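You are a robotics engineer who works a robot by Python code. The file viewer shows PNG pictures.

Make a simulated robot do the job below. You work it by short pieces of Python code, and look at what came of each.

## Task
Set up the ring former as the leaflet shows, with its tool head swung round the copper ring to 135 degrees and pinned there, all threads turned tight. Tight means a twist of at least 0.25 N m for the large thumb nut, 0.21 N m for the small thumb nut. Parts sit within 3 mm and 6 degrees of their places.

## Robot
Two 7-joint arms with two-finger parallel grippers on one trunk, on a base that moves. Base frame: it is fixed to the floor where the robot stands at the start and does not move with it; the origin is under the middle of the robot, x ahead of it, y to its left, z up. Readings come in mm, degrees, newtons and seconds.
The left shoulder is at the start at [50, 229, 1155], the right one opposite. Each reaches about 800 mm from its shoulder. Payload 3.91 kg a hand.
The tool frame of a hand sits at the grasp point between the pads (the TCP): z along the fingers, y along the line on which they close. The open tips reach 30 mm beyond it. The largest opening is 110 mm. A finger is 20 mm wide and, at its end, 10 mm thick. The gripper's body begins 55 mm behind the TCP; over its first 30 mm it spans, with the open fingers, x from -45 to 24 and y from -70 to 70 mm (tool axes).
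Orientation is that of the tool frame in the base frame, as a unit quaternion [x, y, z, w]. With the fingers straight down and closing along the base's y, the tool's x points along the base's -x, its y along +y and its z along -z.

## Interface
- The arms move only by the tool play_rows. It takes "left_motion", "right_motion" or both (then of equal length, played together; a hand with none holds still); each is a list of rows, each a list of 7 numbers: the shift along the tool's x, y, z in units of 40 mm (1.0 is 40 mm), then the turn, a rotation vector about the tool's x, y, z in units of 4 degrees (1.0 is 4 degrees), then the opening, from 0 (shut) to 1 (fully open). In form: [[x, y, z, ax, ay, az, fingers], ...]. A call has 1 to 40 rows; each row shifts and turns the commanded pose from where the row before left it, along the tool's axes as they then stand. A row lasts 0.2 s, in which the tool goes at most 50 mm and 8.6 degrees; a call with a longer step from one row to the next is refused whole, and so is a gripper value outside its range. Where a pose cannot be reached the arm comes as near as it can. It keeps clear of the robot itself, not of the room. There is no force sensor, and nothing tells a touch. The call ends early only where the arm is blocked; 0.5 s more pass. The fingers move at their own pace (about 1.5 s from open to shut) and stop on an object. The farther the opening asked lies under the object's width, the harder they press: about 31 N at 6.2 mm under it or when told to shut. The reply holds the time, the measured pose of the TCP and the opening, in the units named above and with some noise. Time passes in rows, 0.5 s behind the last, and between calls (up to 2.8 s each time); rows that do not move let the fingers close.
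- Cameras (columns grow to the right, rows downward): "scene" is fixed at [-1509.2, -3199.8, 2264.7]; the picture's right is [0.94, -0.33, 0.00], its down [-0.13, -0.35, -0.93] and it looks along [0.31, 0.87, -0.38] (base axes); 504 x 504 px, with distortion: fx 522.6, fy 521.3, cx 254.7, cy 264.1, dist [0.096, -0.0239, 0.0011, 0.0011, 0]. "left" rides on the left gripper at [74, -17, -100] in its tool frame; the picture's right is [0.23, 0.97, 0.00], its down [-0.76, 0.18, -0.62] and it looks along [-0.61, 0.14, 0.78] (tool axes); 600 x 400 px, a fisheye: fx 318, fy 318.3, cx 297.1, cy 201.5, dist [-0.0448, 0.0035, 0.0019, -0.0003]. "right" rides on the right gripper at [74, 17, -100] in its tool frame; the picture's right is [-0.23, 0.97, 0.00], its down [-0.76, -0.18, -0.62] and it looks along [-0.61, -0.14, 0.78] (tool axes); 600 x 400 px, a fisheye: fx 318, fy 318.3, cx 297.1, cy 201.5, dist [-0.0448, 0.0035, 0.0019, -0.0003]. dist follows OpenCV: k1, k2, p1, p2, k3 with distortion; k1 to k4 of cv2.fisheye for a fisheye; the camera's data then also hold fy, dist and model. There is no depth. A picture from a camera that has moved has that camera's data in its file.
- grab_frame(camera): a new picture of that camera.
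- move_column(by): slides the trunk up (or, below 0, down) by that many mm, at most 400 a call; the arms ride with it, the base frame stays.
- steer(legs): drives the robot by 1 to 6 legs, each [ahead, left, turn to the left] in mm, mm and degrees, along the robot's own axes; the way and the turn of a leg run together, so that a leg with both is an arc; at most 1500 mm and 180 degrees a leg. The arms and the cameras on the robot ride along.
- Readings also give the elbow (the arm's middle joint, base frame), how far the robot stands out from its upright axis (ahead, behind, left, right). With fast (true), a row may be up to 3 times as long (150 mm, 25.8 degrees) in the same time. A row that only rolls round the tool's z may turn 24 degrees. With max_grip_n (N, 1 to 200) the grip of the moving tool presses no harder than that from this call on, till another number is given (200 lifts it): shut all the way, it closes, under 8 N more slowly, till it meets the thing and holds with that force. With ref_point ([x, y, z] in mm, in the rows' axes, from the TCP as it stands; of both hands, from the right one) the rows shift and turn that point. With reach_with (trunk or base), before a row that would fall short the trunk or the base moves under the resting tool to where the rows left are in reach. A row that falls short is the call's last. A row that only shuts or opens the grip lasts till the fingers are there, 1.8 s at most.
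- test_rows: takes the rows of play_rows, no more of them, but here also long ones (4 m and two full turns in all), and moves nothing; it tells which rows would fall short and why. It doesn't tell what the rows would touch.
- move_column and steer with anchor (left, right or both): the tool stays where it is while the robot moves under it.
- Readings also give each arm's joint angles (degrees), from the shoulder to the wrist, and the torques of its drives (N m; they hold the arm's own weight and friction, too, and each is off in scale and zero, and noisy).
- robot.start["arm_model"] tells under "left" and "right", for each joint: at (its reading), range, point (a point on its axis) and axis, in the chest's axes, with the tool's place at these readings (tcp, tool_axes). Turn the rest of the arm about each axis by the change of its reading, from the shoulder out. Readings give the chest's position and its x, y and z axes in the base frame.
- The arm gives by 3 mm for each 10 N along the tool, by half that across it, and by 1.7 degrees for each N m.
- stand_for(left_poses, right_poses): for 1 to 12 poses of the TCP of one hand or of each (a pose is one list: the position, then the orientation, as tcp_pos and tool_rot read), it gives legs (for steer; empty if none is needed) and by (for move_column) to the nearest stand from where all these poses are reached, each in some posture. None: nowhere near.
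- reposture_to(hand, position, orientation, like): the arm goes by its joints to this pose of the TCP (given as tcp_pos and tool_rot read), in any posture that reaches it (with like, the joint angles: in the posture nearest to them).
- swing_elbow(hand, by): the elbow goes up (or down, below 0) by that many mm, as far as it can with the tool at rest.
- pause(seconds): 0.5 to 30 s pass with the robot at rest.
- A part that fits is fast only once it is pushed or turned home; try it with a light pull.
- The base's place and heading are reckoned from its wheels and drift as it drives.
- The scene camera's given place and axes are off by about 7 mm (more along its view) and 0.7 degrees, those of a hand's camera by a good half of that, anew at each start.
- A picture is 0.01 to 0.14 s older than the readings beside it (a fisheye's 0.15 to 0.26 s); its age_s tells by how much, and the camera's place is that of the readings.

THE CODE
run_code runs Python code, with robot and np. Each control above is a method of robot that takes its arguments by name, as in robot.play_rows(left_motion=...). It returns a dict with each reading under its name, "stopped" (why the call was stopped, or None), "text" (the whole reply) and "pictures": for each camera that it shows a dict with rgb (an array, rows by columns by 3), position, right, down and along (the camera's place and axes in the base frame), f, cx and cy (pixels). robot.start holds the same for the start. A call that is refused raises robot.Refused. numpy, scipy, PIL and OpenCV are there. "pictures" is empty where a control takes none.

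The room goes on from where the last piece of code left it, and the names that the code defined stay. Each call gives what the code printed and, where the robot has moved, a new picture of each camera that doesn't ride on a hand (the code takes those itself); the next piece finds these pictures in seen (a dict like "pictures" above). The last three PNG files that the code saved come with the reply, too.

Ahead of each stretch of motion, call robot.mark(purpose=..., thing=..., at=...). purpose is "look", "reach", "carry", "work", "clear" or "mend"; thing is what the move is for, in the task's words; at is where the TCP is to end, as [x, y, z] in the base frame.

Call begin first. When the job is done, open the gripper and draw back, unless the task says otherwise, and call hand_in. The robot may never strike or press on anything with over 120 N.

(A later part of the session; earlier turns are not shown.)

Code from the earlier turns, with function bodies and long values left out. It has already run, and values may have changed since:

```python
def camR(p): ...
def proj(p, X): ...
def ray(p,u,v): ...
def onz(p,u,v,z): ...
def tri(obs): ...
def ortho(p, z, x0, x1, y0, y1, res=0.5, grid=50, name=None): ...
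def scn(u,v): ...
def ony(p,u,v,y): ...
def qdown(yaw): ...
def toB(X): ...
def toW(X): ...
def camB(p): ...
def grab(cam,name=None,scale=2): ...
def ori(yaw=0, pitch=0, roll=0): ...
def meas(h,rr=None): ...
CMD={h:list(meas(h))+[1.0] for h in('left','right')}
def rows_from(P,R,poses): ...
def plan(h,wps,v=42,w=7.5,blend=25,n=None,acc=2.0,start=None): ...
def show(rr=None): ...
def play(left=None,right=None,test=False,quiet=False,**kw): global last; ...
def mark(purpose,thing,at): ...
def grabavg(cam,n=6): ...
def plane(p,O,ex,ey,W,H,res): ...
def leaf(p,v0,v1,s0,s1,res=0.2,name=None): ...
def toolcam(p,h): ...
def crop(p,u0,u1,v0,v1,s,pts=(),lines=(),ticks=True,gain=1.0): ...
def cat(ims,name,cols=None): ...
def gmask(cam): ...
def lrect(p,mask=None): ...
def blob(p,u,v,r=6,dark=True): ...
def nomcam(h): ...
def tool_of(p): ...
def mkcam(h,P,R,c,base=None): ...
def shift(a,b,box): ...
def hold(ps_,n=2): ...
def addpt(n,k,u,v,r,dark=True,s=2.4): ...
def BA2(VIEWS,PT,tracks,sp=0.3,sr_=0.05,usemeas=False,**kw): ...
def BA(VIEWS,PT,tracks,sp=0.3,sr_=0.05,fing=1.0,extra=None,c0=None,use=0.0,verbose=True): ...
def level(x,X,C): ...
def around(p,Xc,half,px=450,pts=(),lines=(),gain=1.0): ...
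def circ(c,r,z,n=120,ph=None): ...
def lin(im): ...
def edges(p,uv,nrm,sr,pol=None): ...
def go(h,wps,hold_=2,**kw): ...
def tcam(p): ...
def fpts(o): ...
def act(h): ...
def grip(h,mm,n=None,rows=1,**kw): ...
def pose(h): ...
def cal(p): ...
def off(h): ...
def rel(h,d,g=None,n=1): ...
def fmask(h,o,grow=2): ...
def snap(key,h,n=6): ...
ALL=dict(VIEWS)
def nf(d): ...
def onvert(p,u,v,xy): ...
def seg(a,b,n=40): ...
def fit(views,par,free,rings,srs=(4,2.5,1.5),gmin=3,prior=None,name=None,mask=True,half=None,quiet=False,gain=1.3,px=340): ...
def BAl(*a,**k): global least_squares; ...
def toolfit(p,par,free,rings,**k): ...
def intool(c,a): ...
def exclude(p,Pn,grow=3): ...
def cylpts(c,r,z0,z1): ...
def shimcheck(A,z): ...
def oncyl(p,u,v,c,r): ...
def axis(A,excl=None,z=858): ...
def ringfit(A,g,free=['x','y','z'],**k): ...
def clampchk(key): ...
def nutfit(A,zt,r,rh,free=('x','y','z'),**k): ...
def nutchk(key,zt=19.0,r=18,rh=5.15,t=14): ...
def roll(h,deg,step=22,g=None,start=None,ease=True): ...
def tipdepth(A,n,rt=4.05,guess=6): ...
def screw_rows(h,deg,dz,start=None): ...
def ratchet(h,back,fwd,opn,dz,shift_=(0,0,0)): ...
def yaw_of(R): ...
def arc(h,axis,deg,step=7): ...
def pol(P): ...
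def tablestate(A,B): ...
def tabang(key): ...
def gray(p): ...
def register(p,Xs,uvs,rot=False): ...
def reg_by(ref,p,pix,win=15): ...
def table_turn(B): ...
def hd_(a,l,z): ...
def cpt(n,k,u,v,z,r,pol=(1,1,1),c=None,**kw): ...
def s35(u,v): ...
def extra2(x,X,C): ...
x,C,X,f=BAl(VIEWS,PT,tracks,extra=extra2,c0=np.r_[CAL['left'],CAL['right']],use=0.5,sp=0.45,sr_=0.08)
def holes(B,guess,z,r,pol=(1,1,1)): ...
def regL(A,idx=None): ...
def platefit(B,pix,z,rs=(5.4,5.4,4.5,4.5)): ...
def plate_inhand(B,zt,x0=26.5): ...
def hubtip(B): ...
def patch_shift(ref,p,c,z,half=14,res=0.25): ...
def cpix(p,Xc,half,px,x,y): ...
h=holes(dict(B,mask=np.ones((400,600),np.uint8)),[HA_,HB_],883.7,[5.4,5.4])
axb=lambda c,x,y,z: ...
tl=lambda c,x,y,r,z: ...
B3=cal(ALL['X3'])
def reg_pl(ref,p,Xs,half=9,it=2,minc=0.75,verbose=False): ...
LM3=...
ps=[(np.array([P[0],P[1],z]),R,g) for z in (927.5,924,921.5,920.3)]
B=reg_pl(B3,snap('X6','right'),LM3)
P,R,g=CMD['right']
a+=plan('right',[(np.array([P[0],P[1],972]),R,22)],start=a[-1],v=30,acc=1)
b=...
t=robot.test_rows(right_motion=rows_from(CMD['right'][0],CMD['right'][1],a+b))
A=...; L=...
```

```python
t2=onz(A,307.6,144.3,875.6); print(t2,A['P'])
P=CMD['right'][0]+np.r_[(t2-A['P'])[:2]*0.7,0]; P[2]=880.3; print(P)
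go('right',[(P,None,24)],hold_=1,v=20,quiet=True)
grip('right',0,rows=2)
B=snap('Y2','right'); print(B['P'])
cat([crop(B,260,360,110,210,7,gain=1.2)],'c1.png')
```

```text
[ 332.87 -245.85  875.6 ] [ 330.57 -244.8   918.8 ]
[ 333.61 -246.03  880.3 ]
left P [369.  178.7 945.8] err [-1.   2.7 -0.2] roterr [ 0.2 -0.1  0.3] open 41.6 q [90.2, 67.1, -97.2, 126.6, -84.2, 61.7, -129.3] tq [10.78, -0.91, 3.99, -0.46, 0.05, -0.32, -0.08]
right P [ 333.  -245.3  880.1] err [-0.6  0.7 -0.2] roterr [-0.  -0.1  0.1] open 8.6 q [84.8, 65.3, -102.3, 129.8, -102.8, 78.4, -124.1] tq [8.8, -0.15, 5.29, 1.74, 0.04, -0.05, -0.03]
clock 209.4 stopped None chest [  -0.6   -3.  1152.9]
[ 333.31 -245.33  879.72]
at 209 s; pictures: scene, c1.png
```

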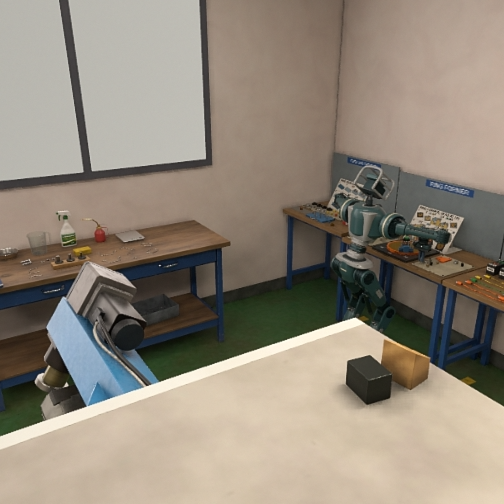

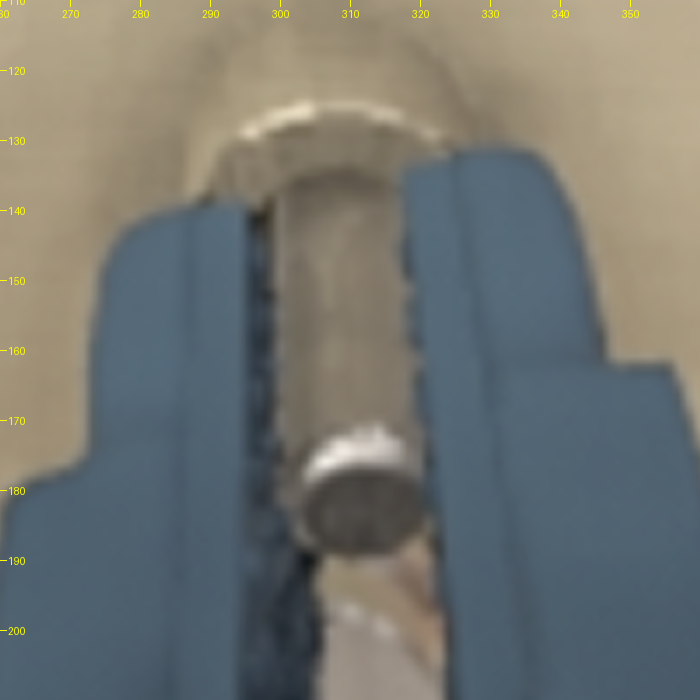

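```python
HA3,HB3=h[0,:3].copy(),h[1,:3].copy()
P0=CMD['right'][0].copy(); tg=HB3[:2]+[1.0,0.6]
wp=[(P0+[0,0,45],ori(10),None),((340,-205,990),ori(12),None),((385,-50,990),ori(20),None),((tg[0],tg[1],972),ori(22),None),((tg[0],tg[1],943),ori(22),None)]
ps=hold(plan('right',wp,v=36,blend=18))
mark('carry','axle',(tg[0],tg[1],922.5))
play(right=ps)
B=snap('Y3','right'); L=snap('Y3l','left')
B=reg_pl(B3,B,[LM3[i] for i in (0,1,4,5,6)],verbose=True); print(B['P'])
ls=[tl(B,0.8,0,4.9,49.8),circ(HB3,5.3,883.7),tl(B,0.8,0,3.8,4.1)]
cat([crop(B,280,340,100,200,9,gain=1.3,lines=ls),crop(B,280,340,100,200,9,gain=1.3),crop(L,90,140,80,130,12,gain=1.2,lines=ls)],'c1.png')
cat([crop(B,0,600,0,400,2,gain=1.2)],'c2.png')
```

```text
left P [369.  178.7 945.8] err [-1.   2.7 -0.2] roterr [ 0.2 -0.1  0.3] open 41.6 q [90.1, 67.0, -97.2, 126.5, -84.3, 61.6, -129.3] tq [10.27, -0.56, 3.98, -0.64, 0.12, -0.31, -0.02]
right P [397.1 -14.8 944.4] err [-0.5  0.1  1.4] roterr [0.  0.  0.2] open 8.6 q [90.6, 18.4, -94.2, 103.3, -90.3, 85.9, -117.4] tq [13.85, 0.07, 6.43, 0.52, 0.12, -0.03, -0.06]
clock 212.3 stopped None chest [   0.1   -3.8 1152.8]
reg [-0.33 -0.12  0.77 -0.02  0.    0.01] res 2.37
[400.6 -75.1 883.7] [ 0.81 -0.3   0.98]
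[360.2 -36.3 883.7] [0.01 1.95 0.73]
[ 396.6 -110.1  883.7] [-2.75  3.5   0.86]
[396.1 -90.2 932. ] [1.17 0.64 0.62]
[345.3 -40.4 932. ] [-2.62  2.49  0.71]
reg [-0.33  0.07  0.65 -0.01  0.    0.01] res 2.61
[396.96 -14.58 945.63]
at 212 s; pictures: scene, c1.png, c2.png
```

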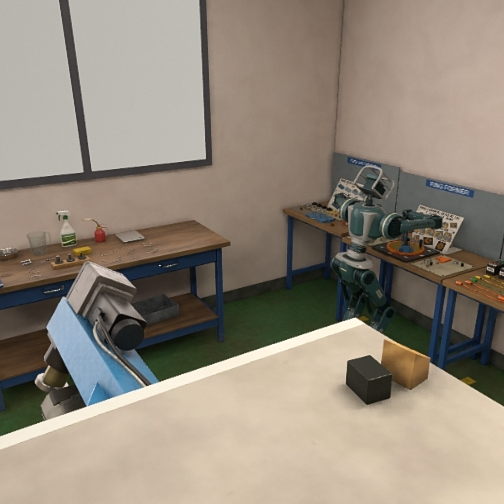

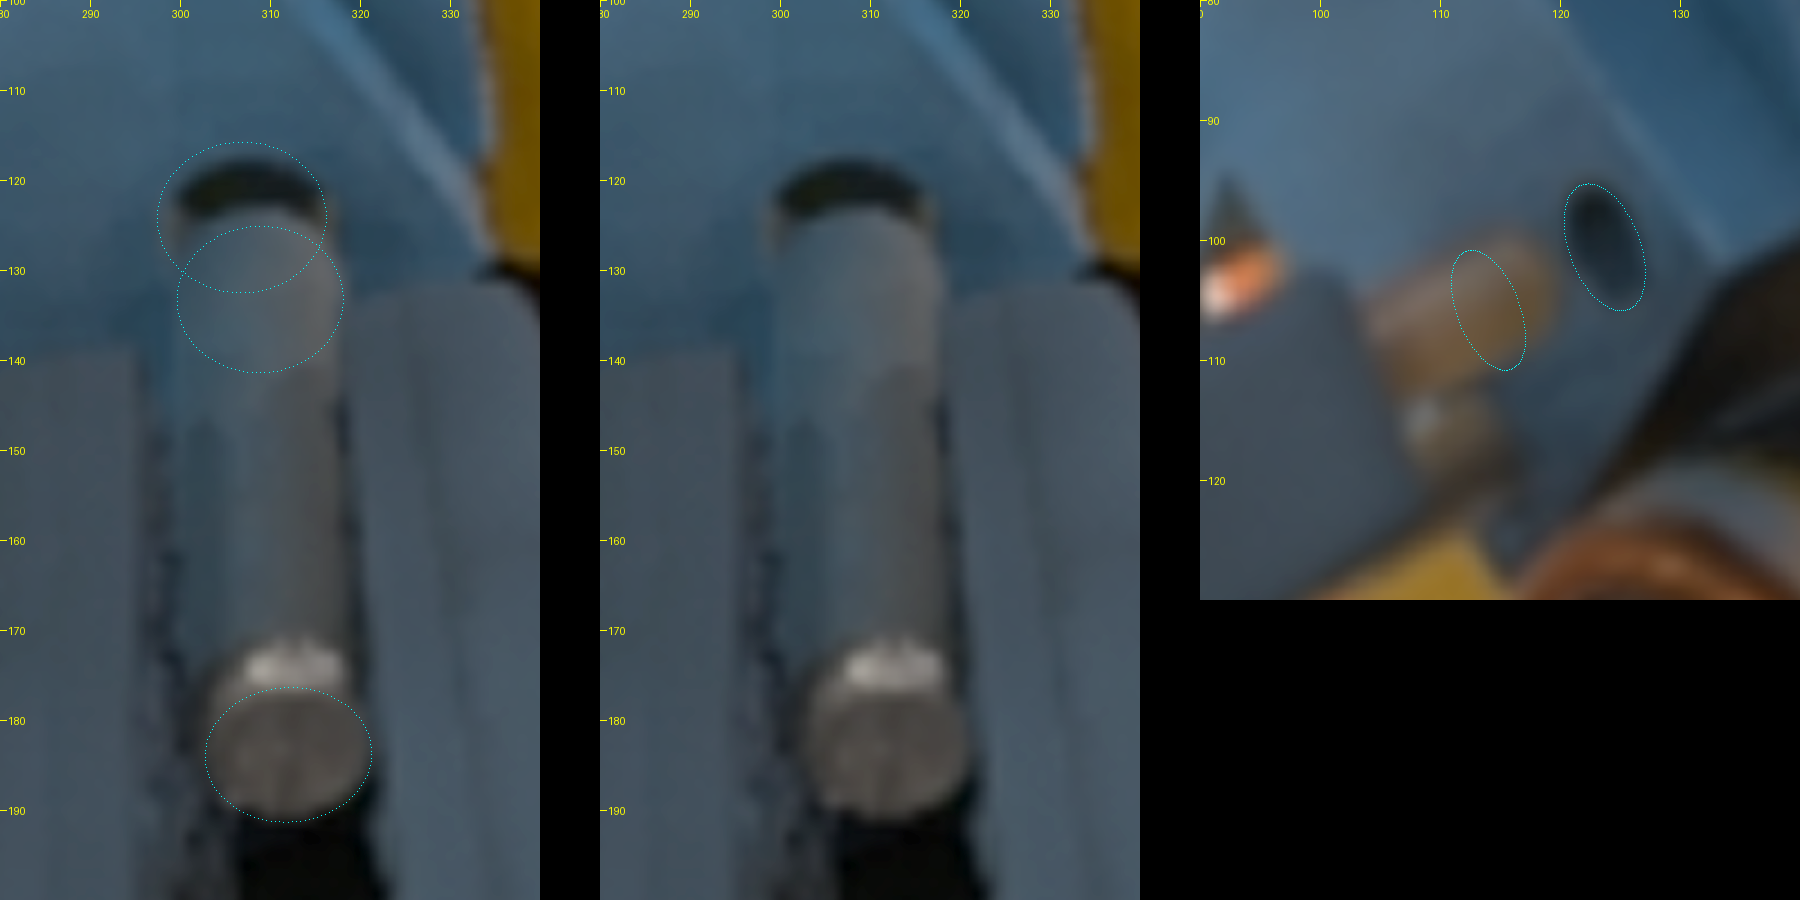

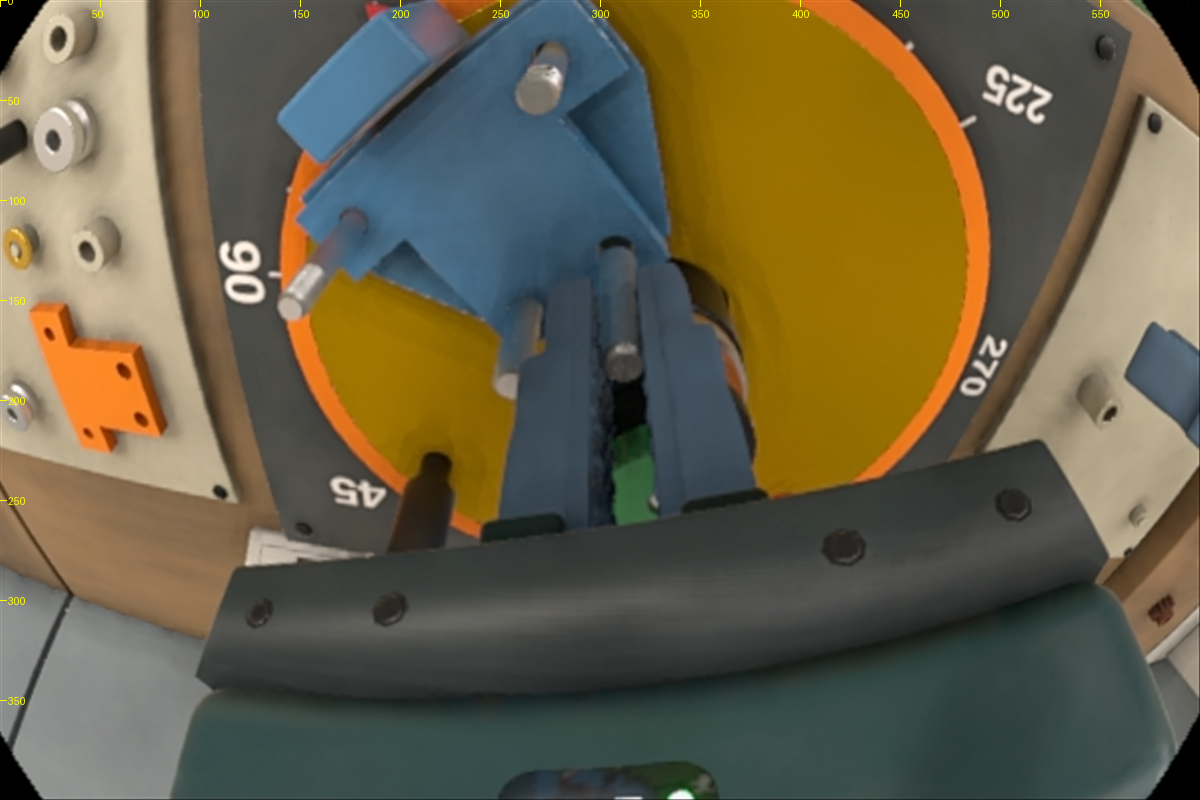

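```python
B=cal(ALL['Y3']); print(B['P'],L['position'])
Bm=dict(B,mask=np.ones((400,600),np.uint8)); Lm=dict(L,mask=np.ones((400,600),np.uint8))
def front(cx,cy,th=0.0):
    def sel(ph,p):
        dc=p['position'][:2]-[cx,cy]; dc/=np.linalg.norm(dc); return np.cos(ph)*dc[0]+np.sin(ph)*dc[1]>th
    return sel
hR=fit([Bm],dict(x=396.9,y=-15.2,z=883.7,r=5.3),['x','y'],[dict(r='r',z='z',pol=[1,1,1],sel=front(396.9,-15.2,0.35))],gmin=1,srs=(3,2,1.5),px=450)
hL=fit([Lm],dict(x=396.6,y=-15.5,z=883.7,r=5.0),['x','y','r'],[dict(r='r',z='z',pol=[1,1,1])],gmin=0.5,srs=(2,1.5),px=450)
best=[]
tipB=axb(B,0.8,0,50.8); print(tipB)
aL=fit([Lm],dict(x=tipB[0],y=tipB[1],z=tipB[2]-1,r=4.9),['x','z'],[dict(r='r',z='z',pol=[-1,-0.3,1],side='near',sr=3)],gmin=0.5,srs=(3,2,1.5),px=450)
cat(hR['ims']+hL['ims']+aL['ims']+[crop(L,100,135,88,123,13,gain=1.4)],'c1.png')
```

```text
[397.62 -14.53 944.2 ] [ 284.    215.02 1038.95]
{'x': 397.68, 'y': -14.93, 'z': 883.7, 'r': 5.3} n 37 med 0.04
{'x': 396.11, 'y': -15.36, 'z': 883.7, 'r': 4.8} n 93 med 0.1
[396.8  -14.74 893.4 ]
{'x': 394.9, 'y': -14.74, 'z': 892.75, 'r': 4.9} n 45 med 0.23
at 212 s; pictures: c1.png
```

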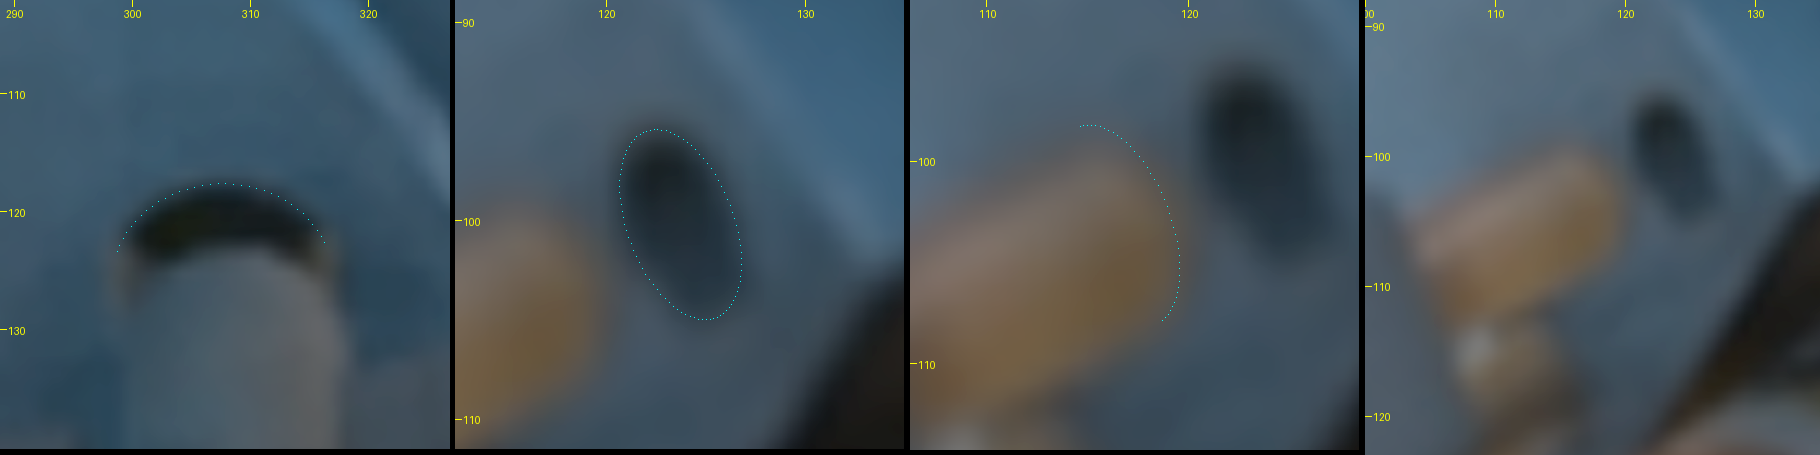

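```python
e=onz(B,308.6,122.9,892.75); dc=B['position'][:2]-e[:2]; dc/=np.linalg.norm(dc); c=e[:2]-4.9*dc; print('R-view delta',np.array([hR['x'],hR['y']])-c)
P,R,g=CMD['right']; P=P+[1.1,0,0]
ps=[(P+[0,0,dz],R,g) for dz in (-2.5,-5.5,-8,-10,-12)]
play(right=hold(ps,1))
B=snap('Y4','right'); L=snap('Y4l','left'); print(B['P'])
cat([crop(B,280,340,100,200,8,gain=1.3),crop(L,100,140,80,125,16,gain=1.3)],'c1.png')
```

```text
R-view delta [ 1.43 -0.35]
left P [369.  178.7 945.7] err [-1.   2.7 -0.3] roterr [ 0.2 -0.1  0.3] open 41.6 q [90.1, 67.1, -97.2, 126.5, -84.3, 61.6, -129.3] tq [10.76, -1.3, 4.24, -0.57, 0.1, -0.31, -0.1]
right P [396.9 -15.6 931.2] err [-1.7 -0.7  0.2] roterr [0.  0.  0.2] open 8.6 q [89.4, 18.3, -95.1, 102.9, -91.7, 84.9, -117.5] tq [13.48, -0.75, 6.42, 0.46, 0.12, 0.02, -0.07]
clock 213.6 stopped None chest [   0.1   -3.8 1152.8]
[397.38 -14.9  931.29]
at 214 s; pictures: scene, c1.png
```

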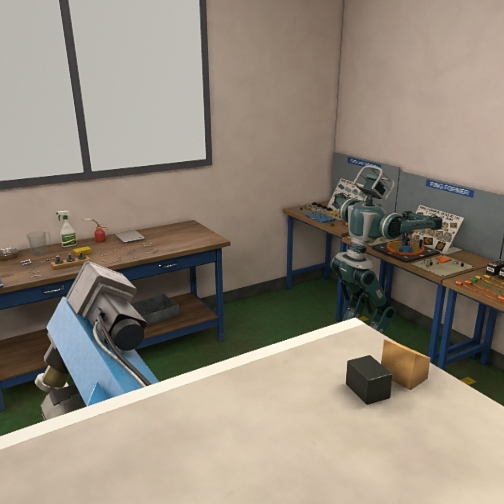

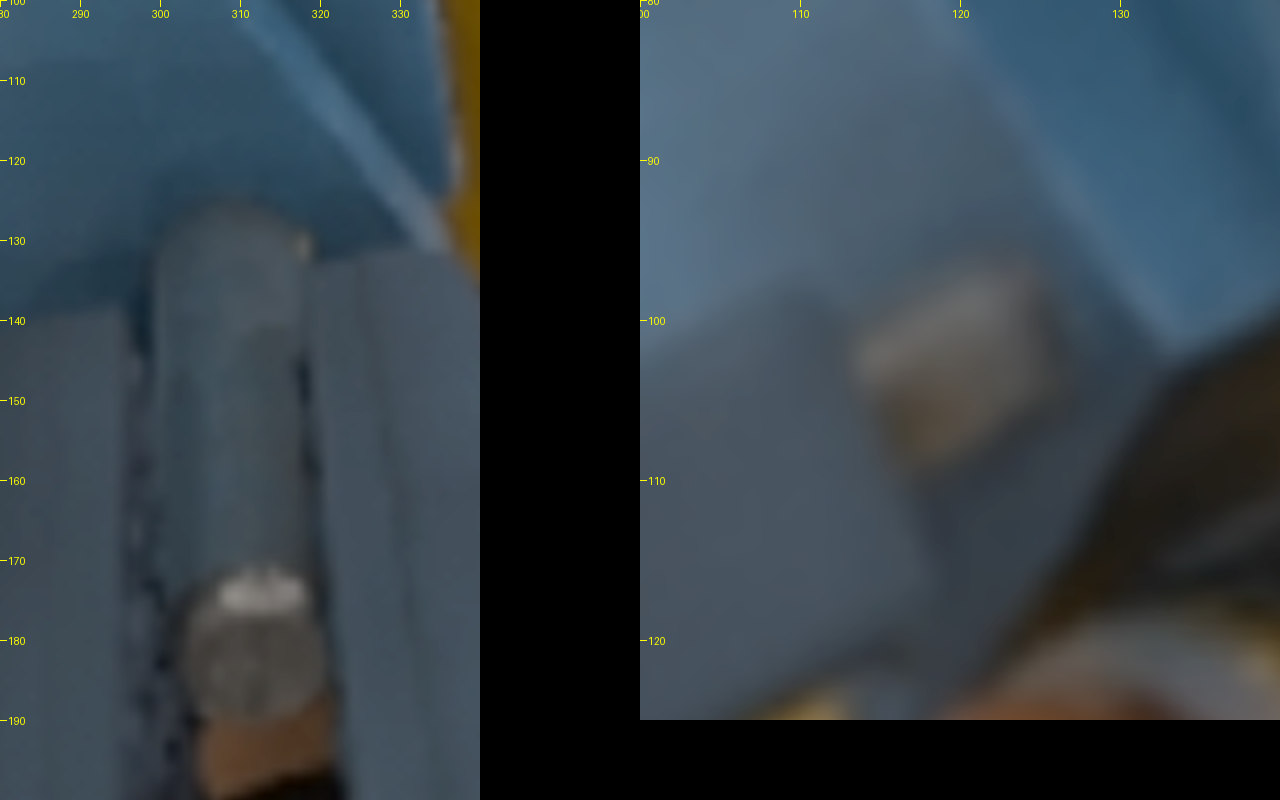

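```python
P,R,g=CMD['right']
ps=[(np.array([P[0]-0.4,P[1],z]),R,g) for z in (928,924.5,922,921)]
play(right=hold(ps,1))
L=snap('Y5l','left')
WB=[dict(r='r',z='z',side='far',pol=[0,0.3,1]),dict(r='rh',z='z',pol=[1,0.6,0])]
w2=fit([cal(ALL['Y1']),C['R6']],dict(x=333.5,y=-308,z=839.6,r=12,rh=5.6),['x','y','r','rh'],WB,gmin=1.5,px=450)
cat(w2['ims']+[crop(L,100,140,80,125,10,gain=1.3),around(cal(ALL['Y3']),(433,-308,836),22,450),around(cal(ALL['Y1l']),(433,-308,836),25,450)],'c1.png',3)
```

```text
left P [368.7 178.6 945.9] err [-1.3  2.6 -0.1] roterr [ 0.3 -0.2  0.3] open 41.6 q [90.1, 67.0, -97.3, 126.5, -84.3, 61.6, -129.3] tq [10.47, -1.41, 4.26, -0.58, 0.04, -0.32, -0.06]
right P [397.9 -15.5 922.7] err [-0.4 -0.6  1.7] roterr [0.  0.  0.2] open 8.6 q [88.7, 18.2, -95.7, 102.7, -92.5, 84.2, -117.5] tq [11.21, -0.91, 4.6, 0.61, 0.02, -0.22, -0.04]
clock 214.7 stopped None chest [  -0.4   -3.8 1152.9]
{'x': 333.43, 'y': -309.61, 'z': 839.6, 'r': 11.83, 'rh': 5.82} n 161 med 0.2
at 215 s; pictures: scene, c1.png
```

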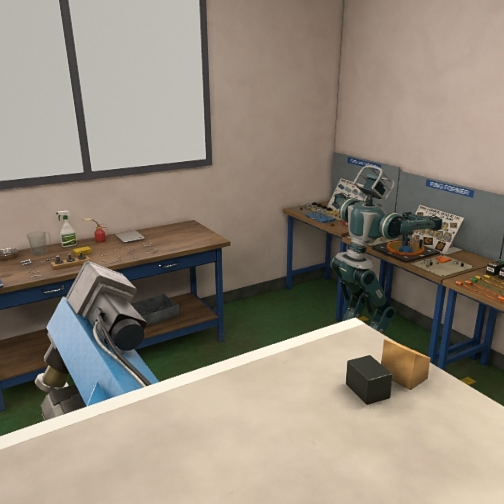

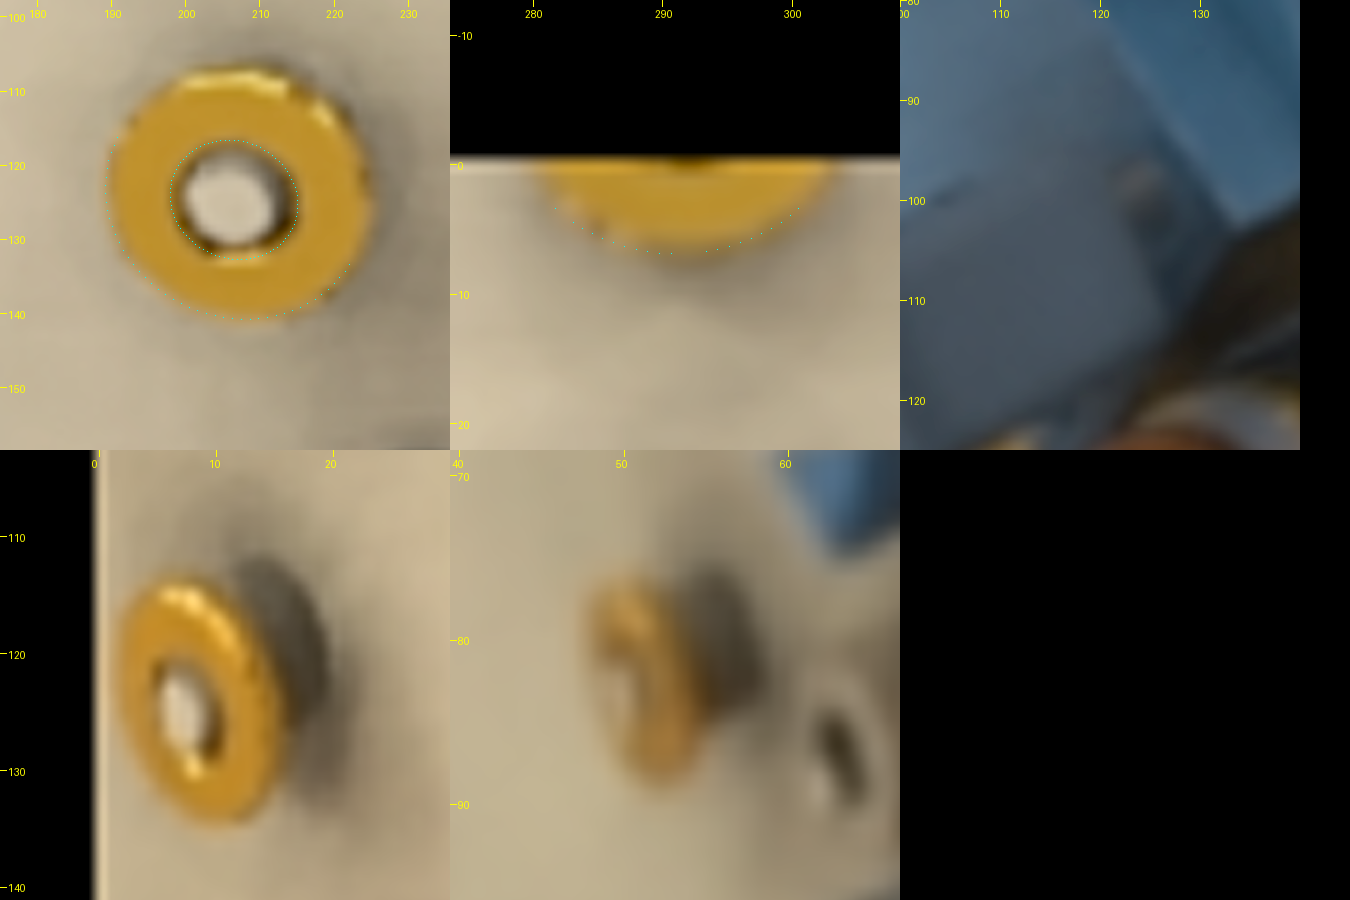

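```python
def leave(h,opn,ztop,thing,lift0=1.5,nopen=2):
    P,R,g=CMD[h]
    a=[(P+[0,0,lift0],R,opn/110)]*nopen
    a+=plan(h,[(np.array([P[0],P[1],ztop]),R,opn)],start=a[-1],v=30,acc=1)
    return a
def clear_then(h,a,b,thing,nxt,at,purpose='reach'):
    t=robot.test_rows(**{h+'_motion':rows_from(CMD[h][0],CMD[h][1],(a+b)[:40])})
    if 'every row' not in t['text']: print(t['text']); return False
    mark('clear',thing,a[-1][0]); play(**{h:a},quiet=True)
    mark(purpose,nxt,at); play(**{h:hold(b)}); return True
a=leave('right',21,972,'axle')
b=plan('right',[((385,-70,982),ori(20),26),((345,-240,960),ori(10),36),((333.4,-309.6,915),ori(8),38),((333.4,-309.6,882),ori(8),38)],start=a[-1],v=42,acc=1.5)
if clear_then('right',a,b,'axle','brass washer',(333.4,-309.6,862)):
    A=snap('W1','right'); L=snap('W1l','left')
    w=fit([A],dict(x=333.5,y=-309.6,z=839.6,r=11.9,rh=5.7),['x','y','r','rh'],WB,gmin=1.5,px=600); print(A['P'])
    cat(w['ims']+[crop(L,50,170,50,170,5,gain=1.2)],'c1.png')
```

```text
left P [368.9 178.7 945.8] err [-1.1  2.7 -0.2] roterr [ 0.1 -0.1  0.3] open 41.6 q [89.6, 67.0, -97.6, 126.4, -84.9, 61.1, -129.4] tq [10.62, -1.17, 3.99, -0.87, 0.1, -0.26, -0.09]
right P [ 331.9 -309.9  880. ] err [-1.5 -0.3 -2. ] roterr [ 0.1 -0.2  0.3] open 38.0 q [81.3, 76.7, -99.3, 127.7, -102.7, 77.1, -135.8] tq [7.9, 0.69, 5.27, 1.72, 0.08, 0.06, -0.01]
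clock 218.6 stopped None chest [  -0.    -3.4 1158.2]
{'x': 332.69, 'y': -309.67, 'z': 839.6, 'r': 12.12, 'rh': 5.69} n 121 med 0.19
[ 332.   -309.55  880.19]
at 219 s; pictures: scene, c1.png
```

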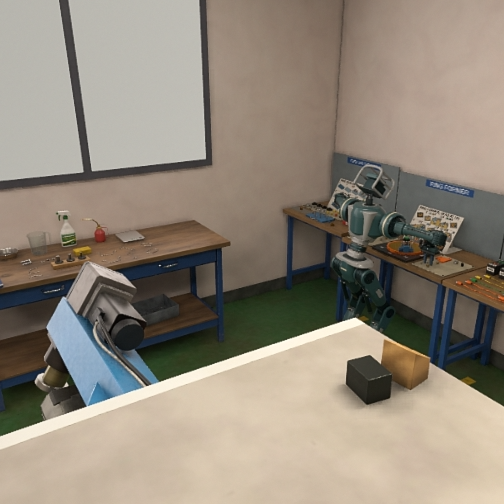

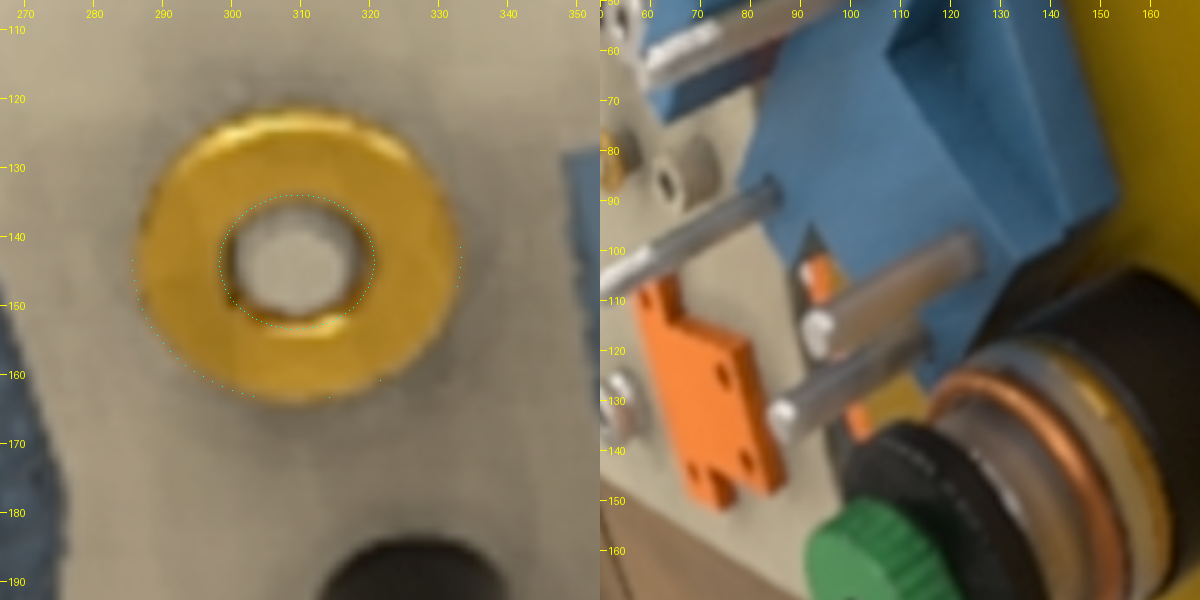

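```python
P=CMD['right'][0]+[0.3,-0.1,0]; P[2]=862.8
go('right',[(P,None,34)],hold_=1,v=12,quiet=True)
grip('right',0,rows=2)
B=snap('W2','right'); print(B['P'])
w=fit([B],dict(x=332.7,y=-309.6,z=839.6,r=12,rh=5.7),['x','y','rh'],WB,gmin=1.5,px=600); print(B['R'].T@(np.array([w['x'],w['y'],w['z']])-B['P']))
cat(w['ims']+[crop(B,250,370,110,230,5,gain=1.2)],'c1.png')
```

```text
left P [368.9 178.7 945.7] err [-1.1  2.7 -0.3] roterr [ 0.1 -0.1  0.3] open 41.6 q [89.6, 67.0, -97.6, 126.4, -84.9, 61.1, -129.4] tq [10.68, -0.56, 4.01, -0.49, 0.08, -0.28, -0.14]
right P [ 333.9 -309.9  863.1] err [ 0.2 -0.2  0.3] roterr [ 0.1 -0.2  0.3] open 23.2 q [79.1, 75.9, -100.4, 126.3, -105.0, 74.7, -135.7] tq [7.38, 1.52, 5.21, 1.49, 0.07, -0.03, -0.06]
clock 220.5 stopped None chest [   0.    -3.3 1158.1]
[ 333.65 -309.95  862.7 ]
{'x': 333.61, 'y': -309.78, 'z': 839.6, 'r': 12.0, 'rh': 5.51} n 100 med 0.32
[ 0.06  0.1  23.1 ]
at 221 s; pictures: scene, c1.png
```

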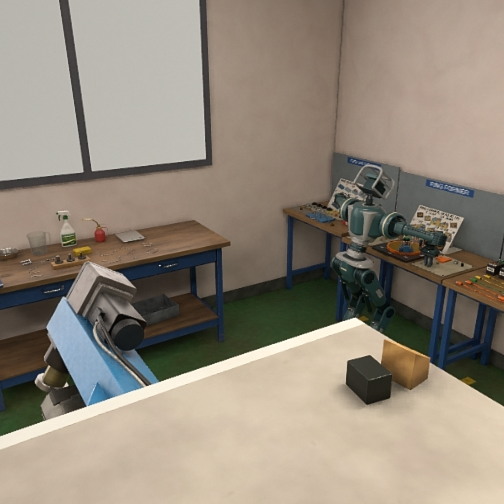

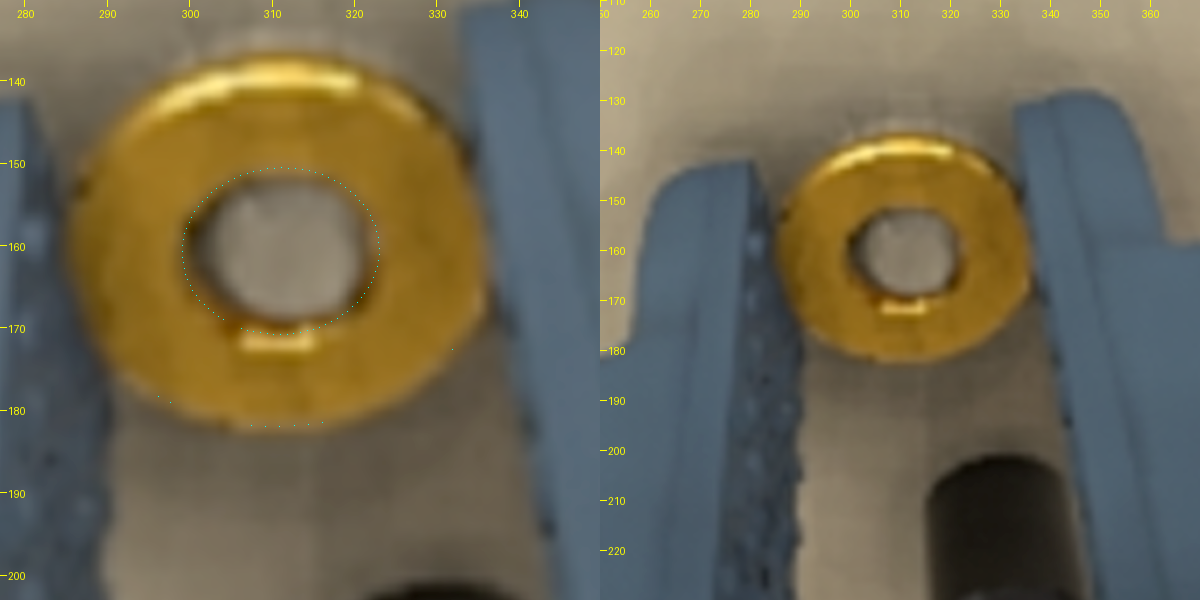

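```python
P0=CMD['right'][0].copy(); tg=np.array([397.2,-15.0])
wp=[(P0+[0,0,35],ori(8),None),((345,-230,975),ori(8),None),((380,-75,985),ori(8),None),((tg[0],tg[1],984),ori(8),None),((tg[0],tg[1],974),ori(8),None)]
ps=hold(plan('right',wp,v=36,blend=18))
mark('carry','brass washer',(tg[0],tg[1],916))
play(right=ps)
B=snap('W3','right'); L=snap('W3l','left'); print(B['P'])
wt=fit([tcam(B)],dict(x=0,y=0,z=23.1,r=12,rh=5.6),['x','y'],[dict(r='r',z='z',side='far'),dict(r='rh',z='z')],gmin=1.5,px=500,mask=False)
cat([crop(B,240,380,80,200,7,gain=1.2,lines=[circ(HB3,3.8,918.5),circ(HA3,3.8,918.5)])]+wt['ims'],'c1.png')
```

```text
left P [369.  178.7 945.8] err [-1.   2.7 -0.2] roterr [ 0.1 -0.1  0.3] open 41.6 q [90.0, 67.0, -97.3, 126.5, -84.4, 61.5, -129.4] tq [10.6, -0.38, 4.46, -1.1, 0.1, -0.28, -0.08]
right P [395.8 -13.8 974.9] err [-1.4  1.2  0.9] roterr [ 0.1 -0.2  0.3] open 23.2 q [93.7, 18.6, -92.0, 103.9, -86.9, 88.2, -103.1] tq [13.48, 0.67, 6.36, -0.08, 0.04, 0.01, -0.06]
clock 223.6 stopped None chest [   0.3   -3.1 1152.9]
[395.95 -14.04 975.23]
{'x': -0.31, 'y': -0.13, 'z': 23.1, 'r': 12.0, 'rh': 5.6} n 133 med 0.35
at 224 s; pictures: scene, c1.png
```

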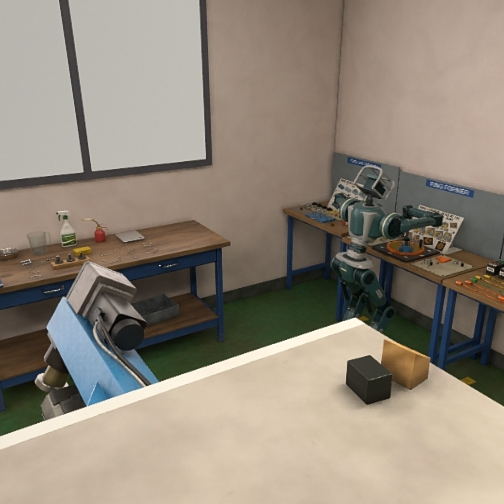

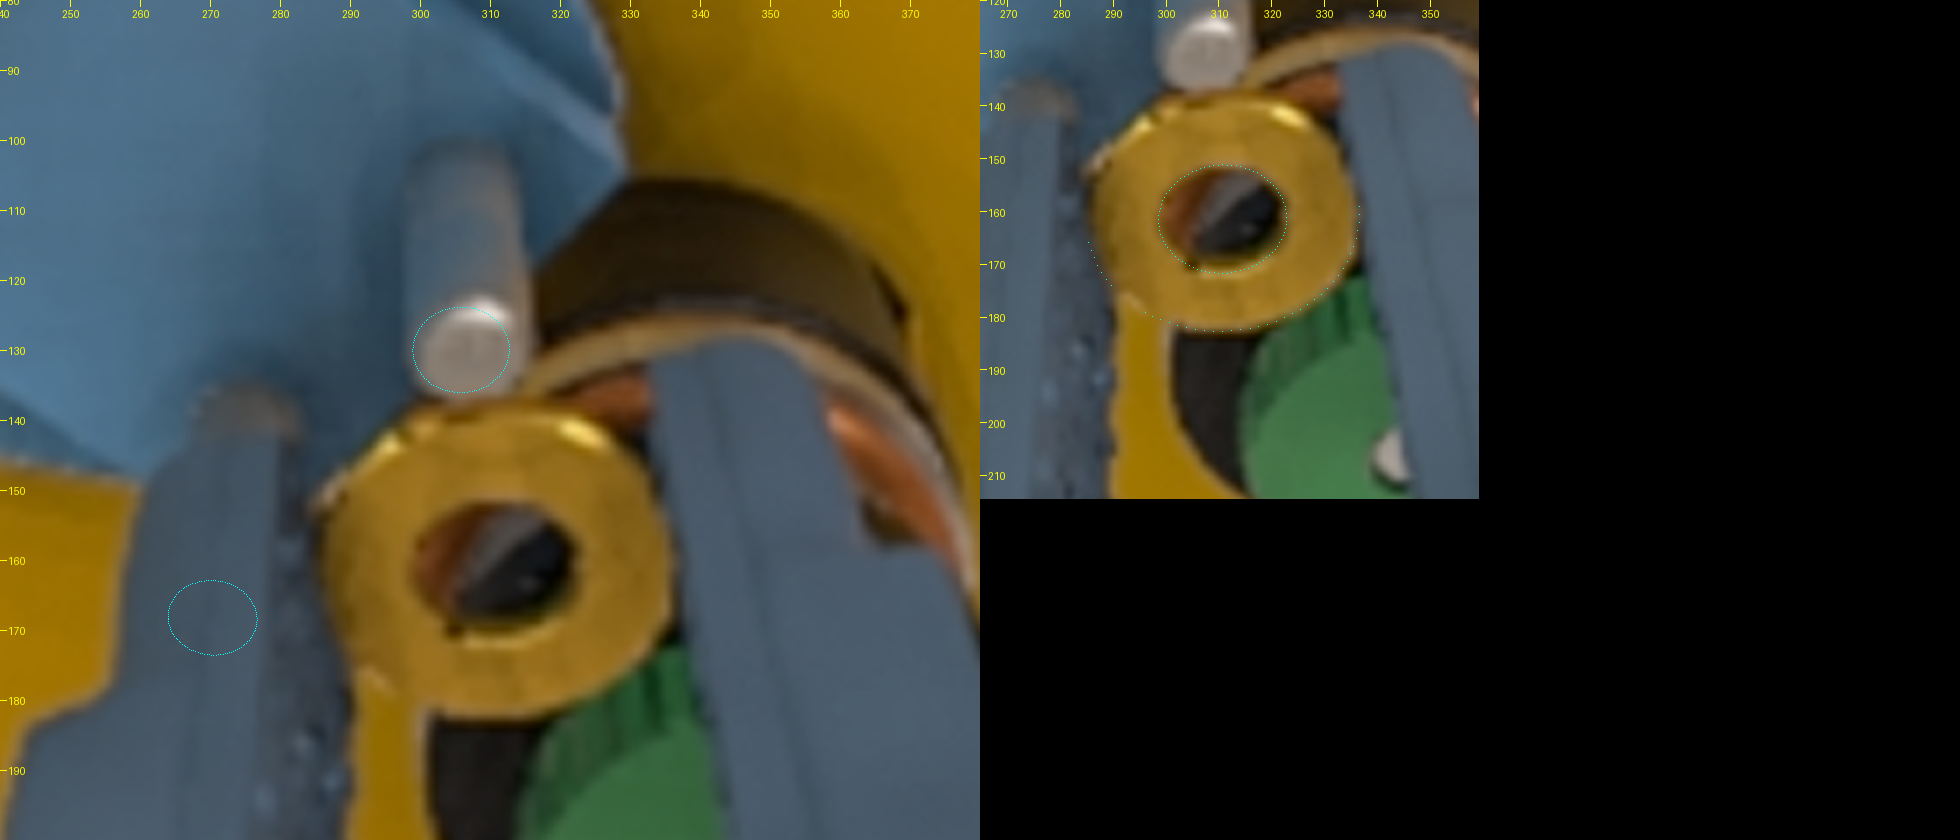

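```python
tB=onz(B,307.4,131.2,918.5); d=tB-axb(B,-0.1,0,26); print(tB,d)
P=CMD['right'][0]+[d[0]*0.7,d[1]*0.7,0]; P[2]=947
go('right',[(P,None,None)],v=12)
B=snap('W4','right'); L=snap('W4l','left'); print(B['P'],tB-axb(B,-0.1,0,26))
cat([crop(B,275,345,125,195,10,gain=1.3,lines=[circ(tB,3.8,918.5)]),crop(B,275,345,125,195,10,gain=1.3),crop(L,70,130,85,145,9,gain=1.3)],'c1.png')
```

```text
[397.36 -14.72 918.5 ] [  1.28  -0.78 -30.73]
left P [368.9 178.8 945.8] err [-1.1  2.8 -0.2] roterr [ 0.1 -0.1  0.3] open 41.6 q [90.0, 67.0, -97.3, 126.5, -84.4, 61.5, -129.4] tq [10.79, -1.25, 4.3, -0.6, 0.07, -0.3, -0.09]
right P [397.6 -15.9 946.6] err [-0.5 -0.4 -0.4] roterr [ 0.1 -0.2  0.3] open 23.2 q [91.0, 18.7, -94.1, 103.6, -90.1, 85.9, -103.4] tq [14.18, 0.12, 6.36, 0.65, 0.08, -0.06, -0.01]
clock 225.1 stopped None chest [   0.2   -3.1 1152.9]
[398.03 -16.12 946.71] [-0.85  1.31 -2.21]
at 225 s; pictures: scene
```

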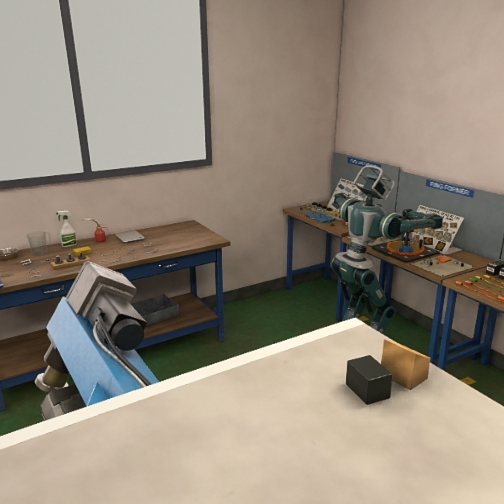

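```python
cat([crop(B,275,345,125,195,9,gain=1.3,lines=[circ(tB,3.8,918.5)]),crop(B,275,345,125,195,9,gain=1.3),crop(L,70,130,85,145,10,gain=1.3)],'c1.png')
```

```text
at 225 s; pictures: c1.png
```

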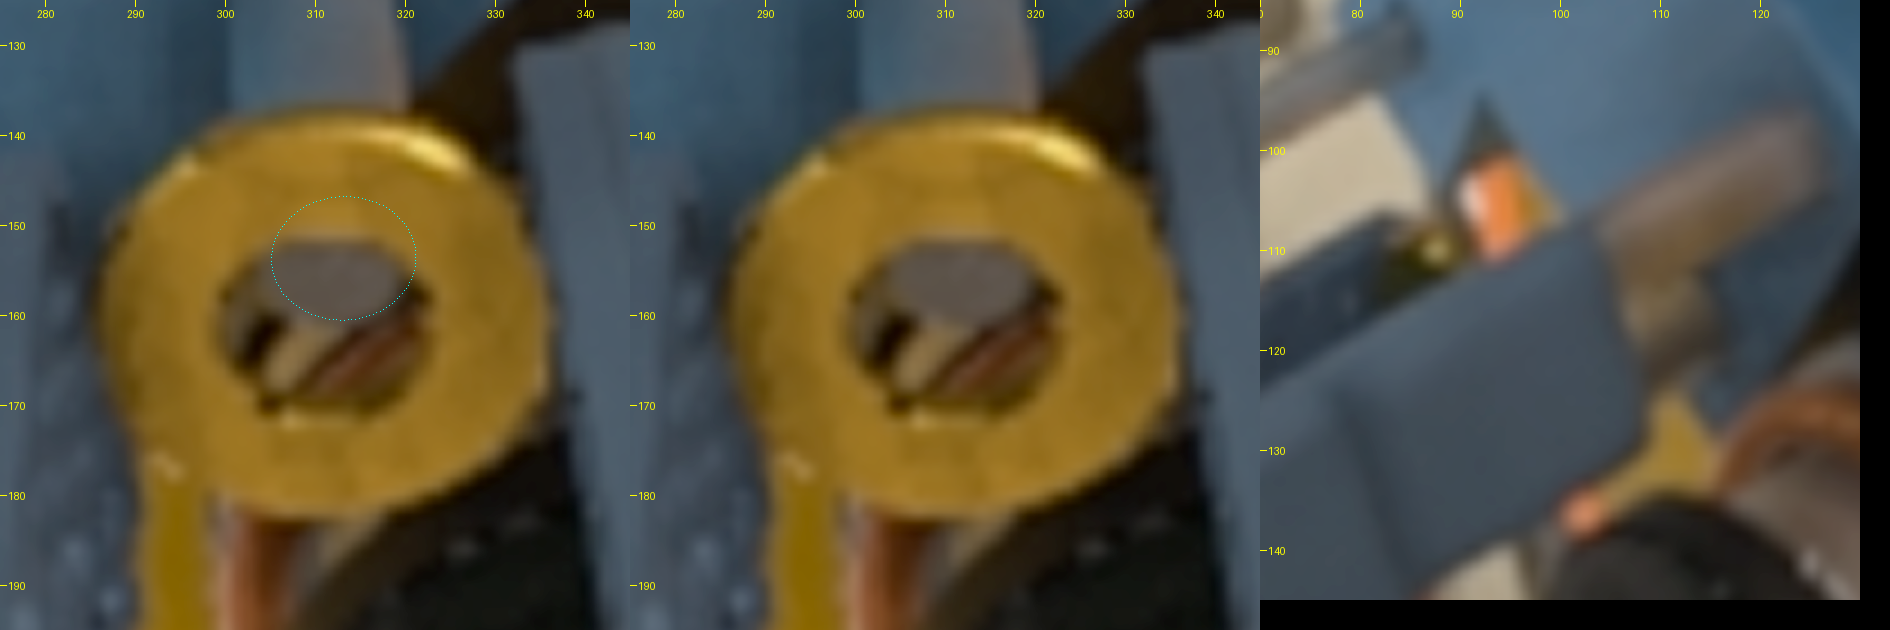

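```python
P,R,g=CMD['right']; P=P+[-0.5,0.4,0]
ps=[(P+[0,0,dz],R,g) for dz in (-2,-5,-8)]
play(right=hold(ps,1))
B=snap('W5','right'); print(B['P'])
cat([crop(B,275,345,125,195,9,gain=1.3)],'c1.png')
```

```text
left P [368.9 178.7 945.8] err [-1.1  2.7 -0.2] roterr [ 0.1 -0.1  0.3] open 41.6 q [90.0, 67.0, -97.3, 126.5, -84.4, 61.5, -129.4] tq [10.65, -1.2, 4.23, -1.29, 0.08, -0.31, -0.1]
right P [396.9 -15.7 938.4] err [-0.7 -0.5 -0.6] roterr [ 0.1 -0.2  0.3] open 23.2 q [90.3, 18.6, -94.8, 103.7, -91.0, 85.3, -103.2] tq [13.3, 0.25, 6.14, 0.74, -0.06, -0.14, -0.05]
clock 226.1 stopped None chest [   0.3   -3.1 1152.9]
[397.06 -15.37 938.89]
at 226 s; pictures: scene, c1.png
```

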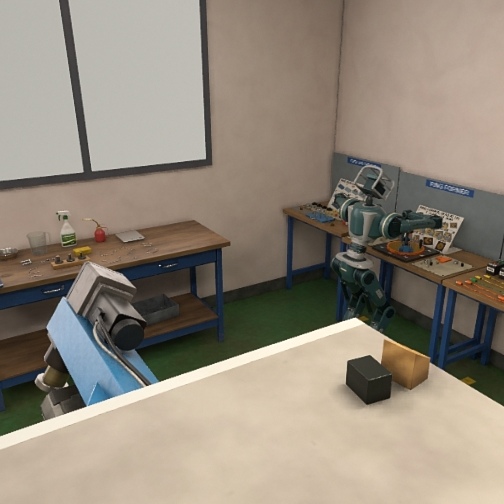

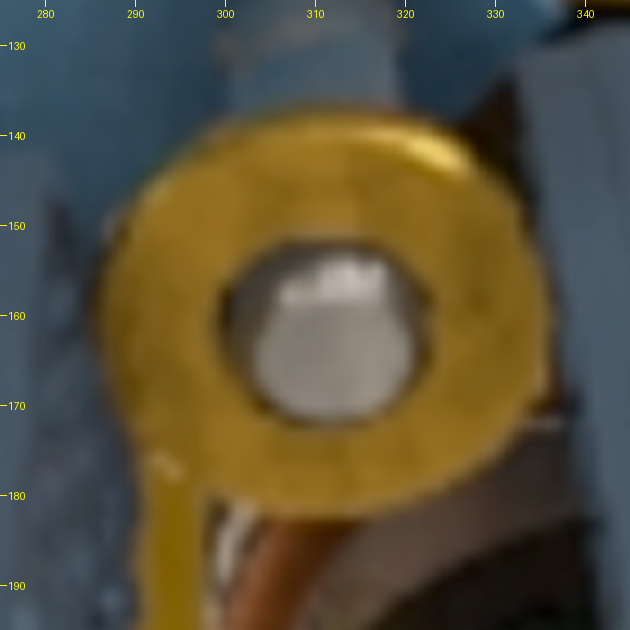

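```python
P,R,g=CMD['right']
go('right',[(np.array([P[0],P[1],916.8]),None,None)],v=9,acc=1,hold_=1)
a=leave('right',31,972,'brass washer',lift0=0)
b=plan('right',[((405,-90,982),ori(-25),34),((428,-260,950),ori(-85),38),((433,-307.8,910),ori(-98),38),((433,-307.8,882),ori(-98),38)],start=a[-1],v=42,w=8,acc=1.5)
if clear_then('right',a,b,'brass washer','brass washer',(433,-307.8,862)):
    A=snap('W6','right'); L=snap('W6l','left')
    w=fit([A],dict(x=433,y=-307.8,z=839.6,r=12,rh=5.7),['x','y','r','rh'],WB,gmin=1.5,px=600); print(A['P'])
    cat(w['ims']+[crop(L,50,170,50,170,5,gain=1.2)],'c1.png')
```

```text
left P [368.9 178.7 945.7] err [-1.1  2.7 -0.3] roterr [ 0.1 -0.1  0.3] open 41.6 q [89.8, 67.0, -97.5, 126.5, -84.6, 61.3, -129.4] tq [10.76, -1.4, 4.62, -0.66, 0.05, -0.29, -0.05]
right P [396.8 -15.9 916.2] err [-0.8 -0.8 -0.6] roterr [ 0.1 -0.2  0.3] open 23.2 q [88.6, 18.2, -97.4, 103.1, -93.3, 82.5, -103.1] tq [13.34, -0.49, 6.35, 0.81, -0.02, -0.1, -0.07]
clock 227.3 stopped None chest [   0.3   -2.2 1155.9]
left P [368.9 178.7 945.8] err [-1.1  2.7 -0.2] roterr [ 0.1 -0.1  0.3] open 41.6 q [89.8, 67.0, -97.4, 126.5, -84.6, 61.4, -129.4] tq [10.9, -1.08, 4.86, -0.98, 0.14, -0.31, -0.03]
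right P [ 432.7 -306.5  880.3] err [-0.3  1.3 -1.7] roterr [ 0.2 -0.  -0. ] open 37.9 q [86.1, 62.4, -100.7, 106.1, -95.7, 76.9, -37.5] tq [11.56, 0.92, 5.92, 0.95, -0.03, -0.02, -0.03]
clock 232.7 stopped None chest [   0.2   -2.3 1155.4]
{'x': 433.35, 'y': -308.13, 'z': 839.6, 'r': 11.87, 'rh': 5.68} n 142 med 0.17
[ 433.12 -306.8   880.04]
at 233 s; pictures: scene, c1.png
```

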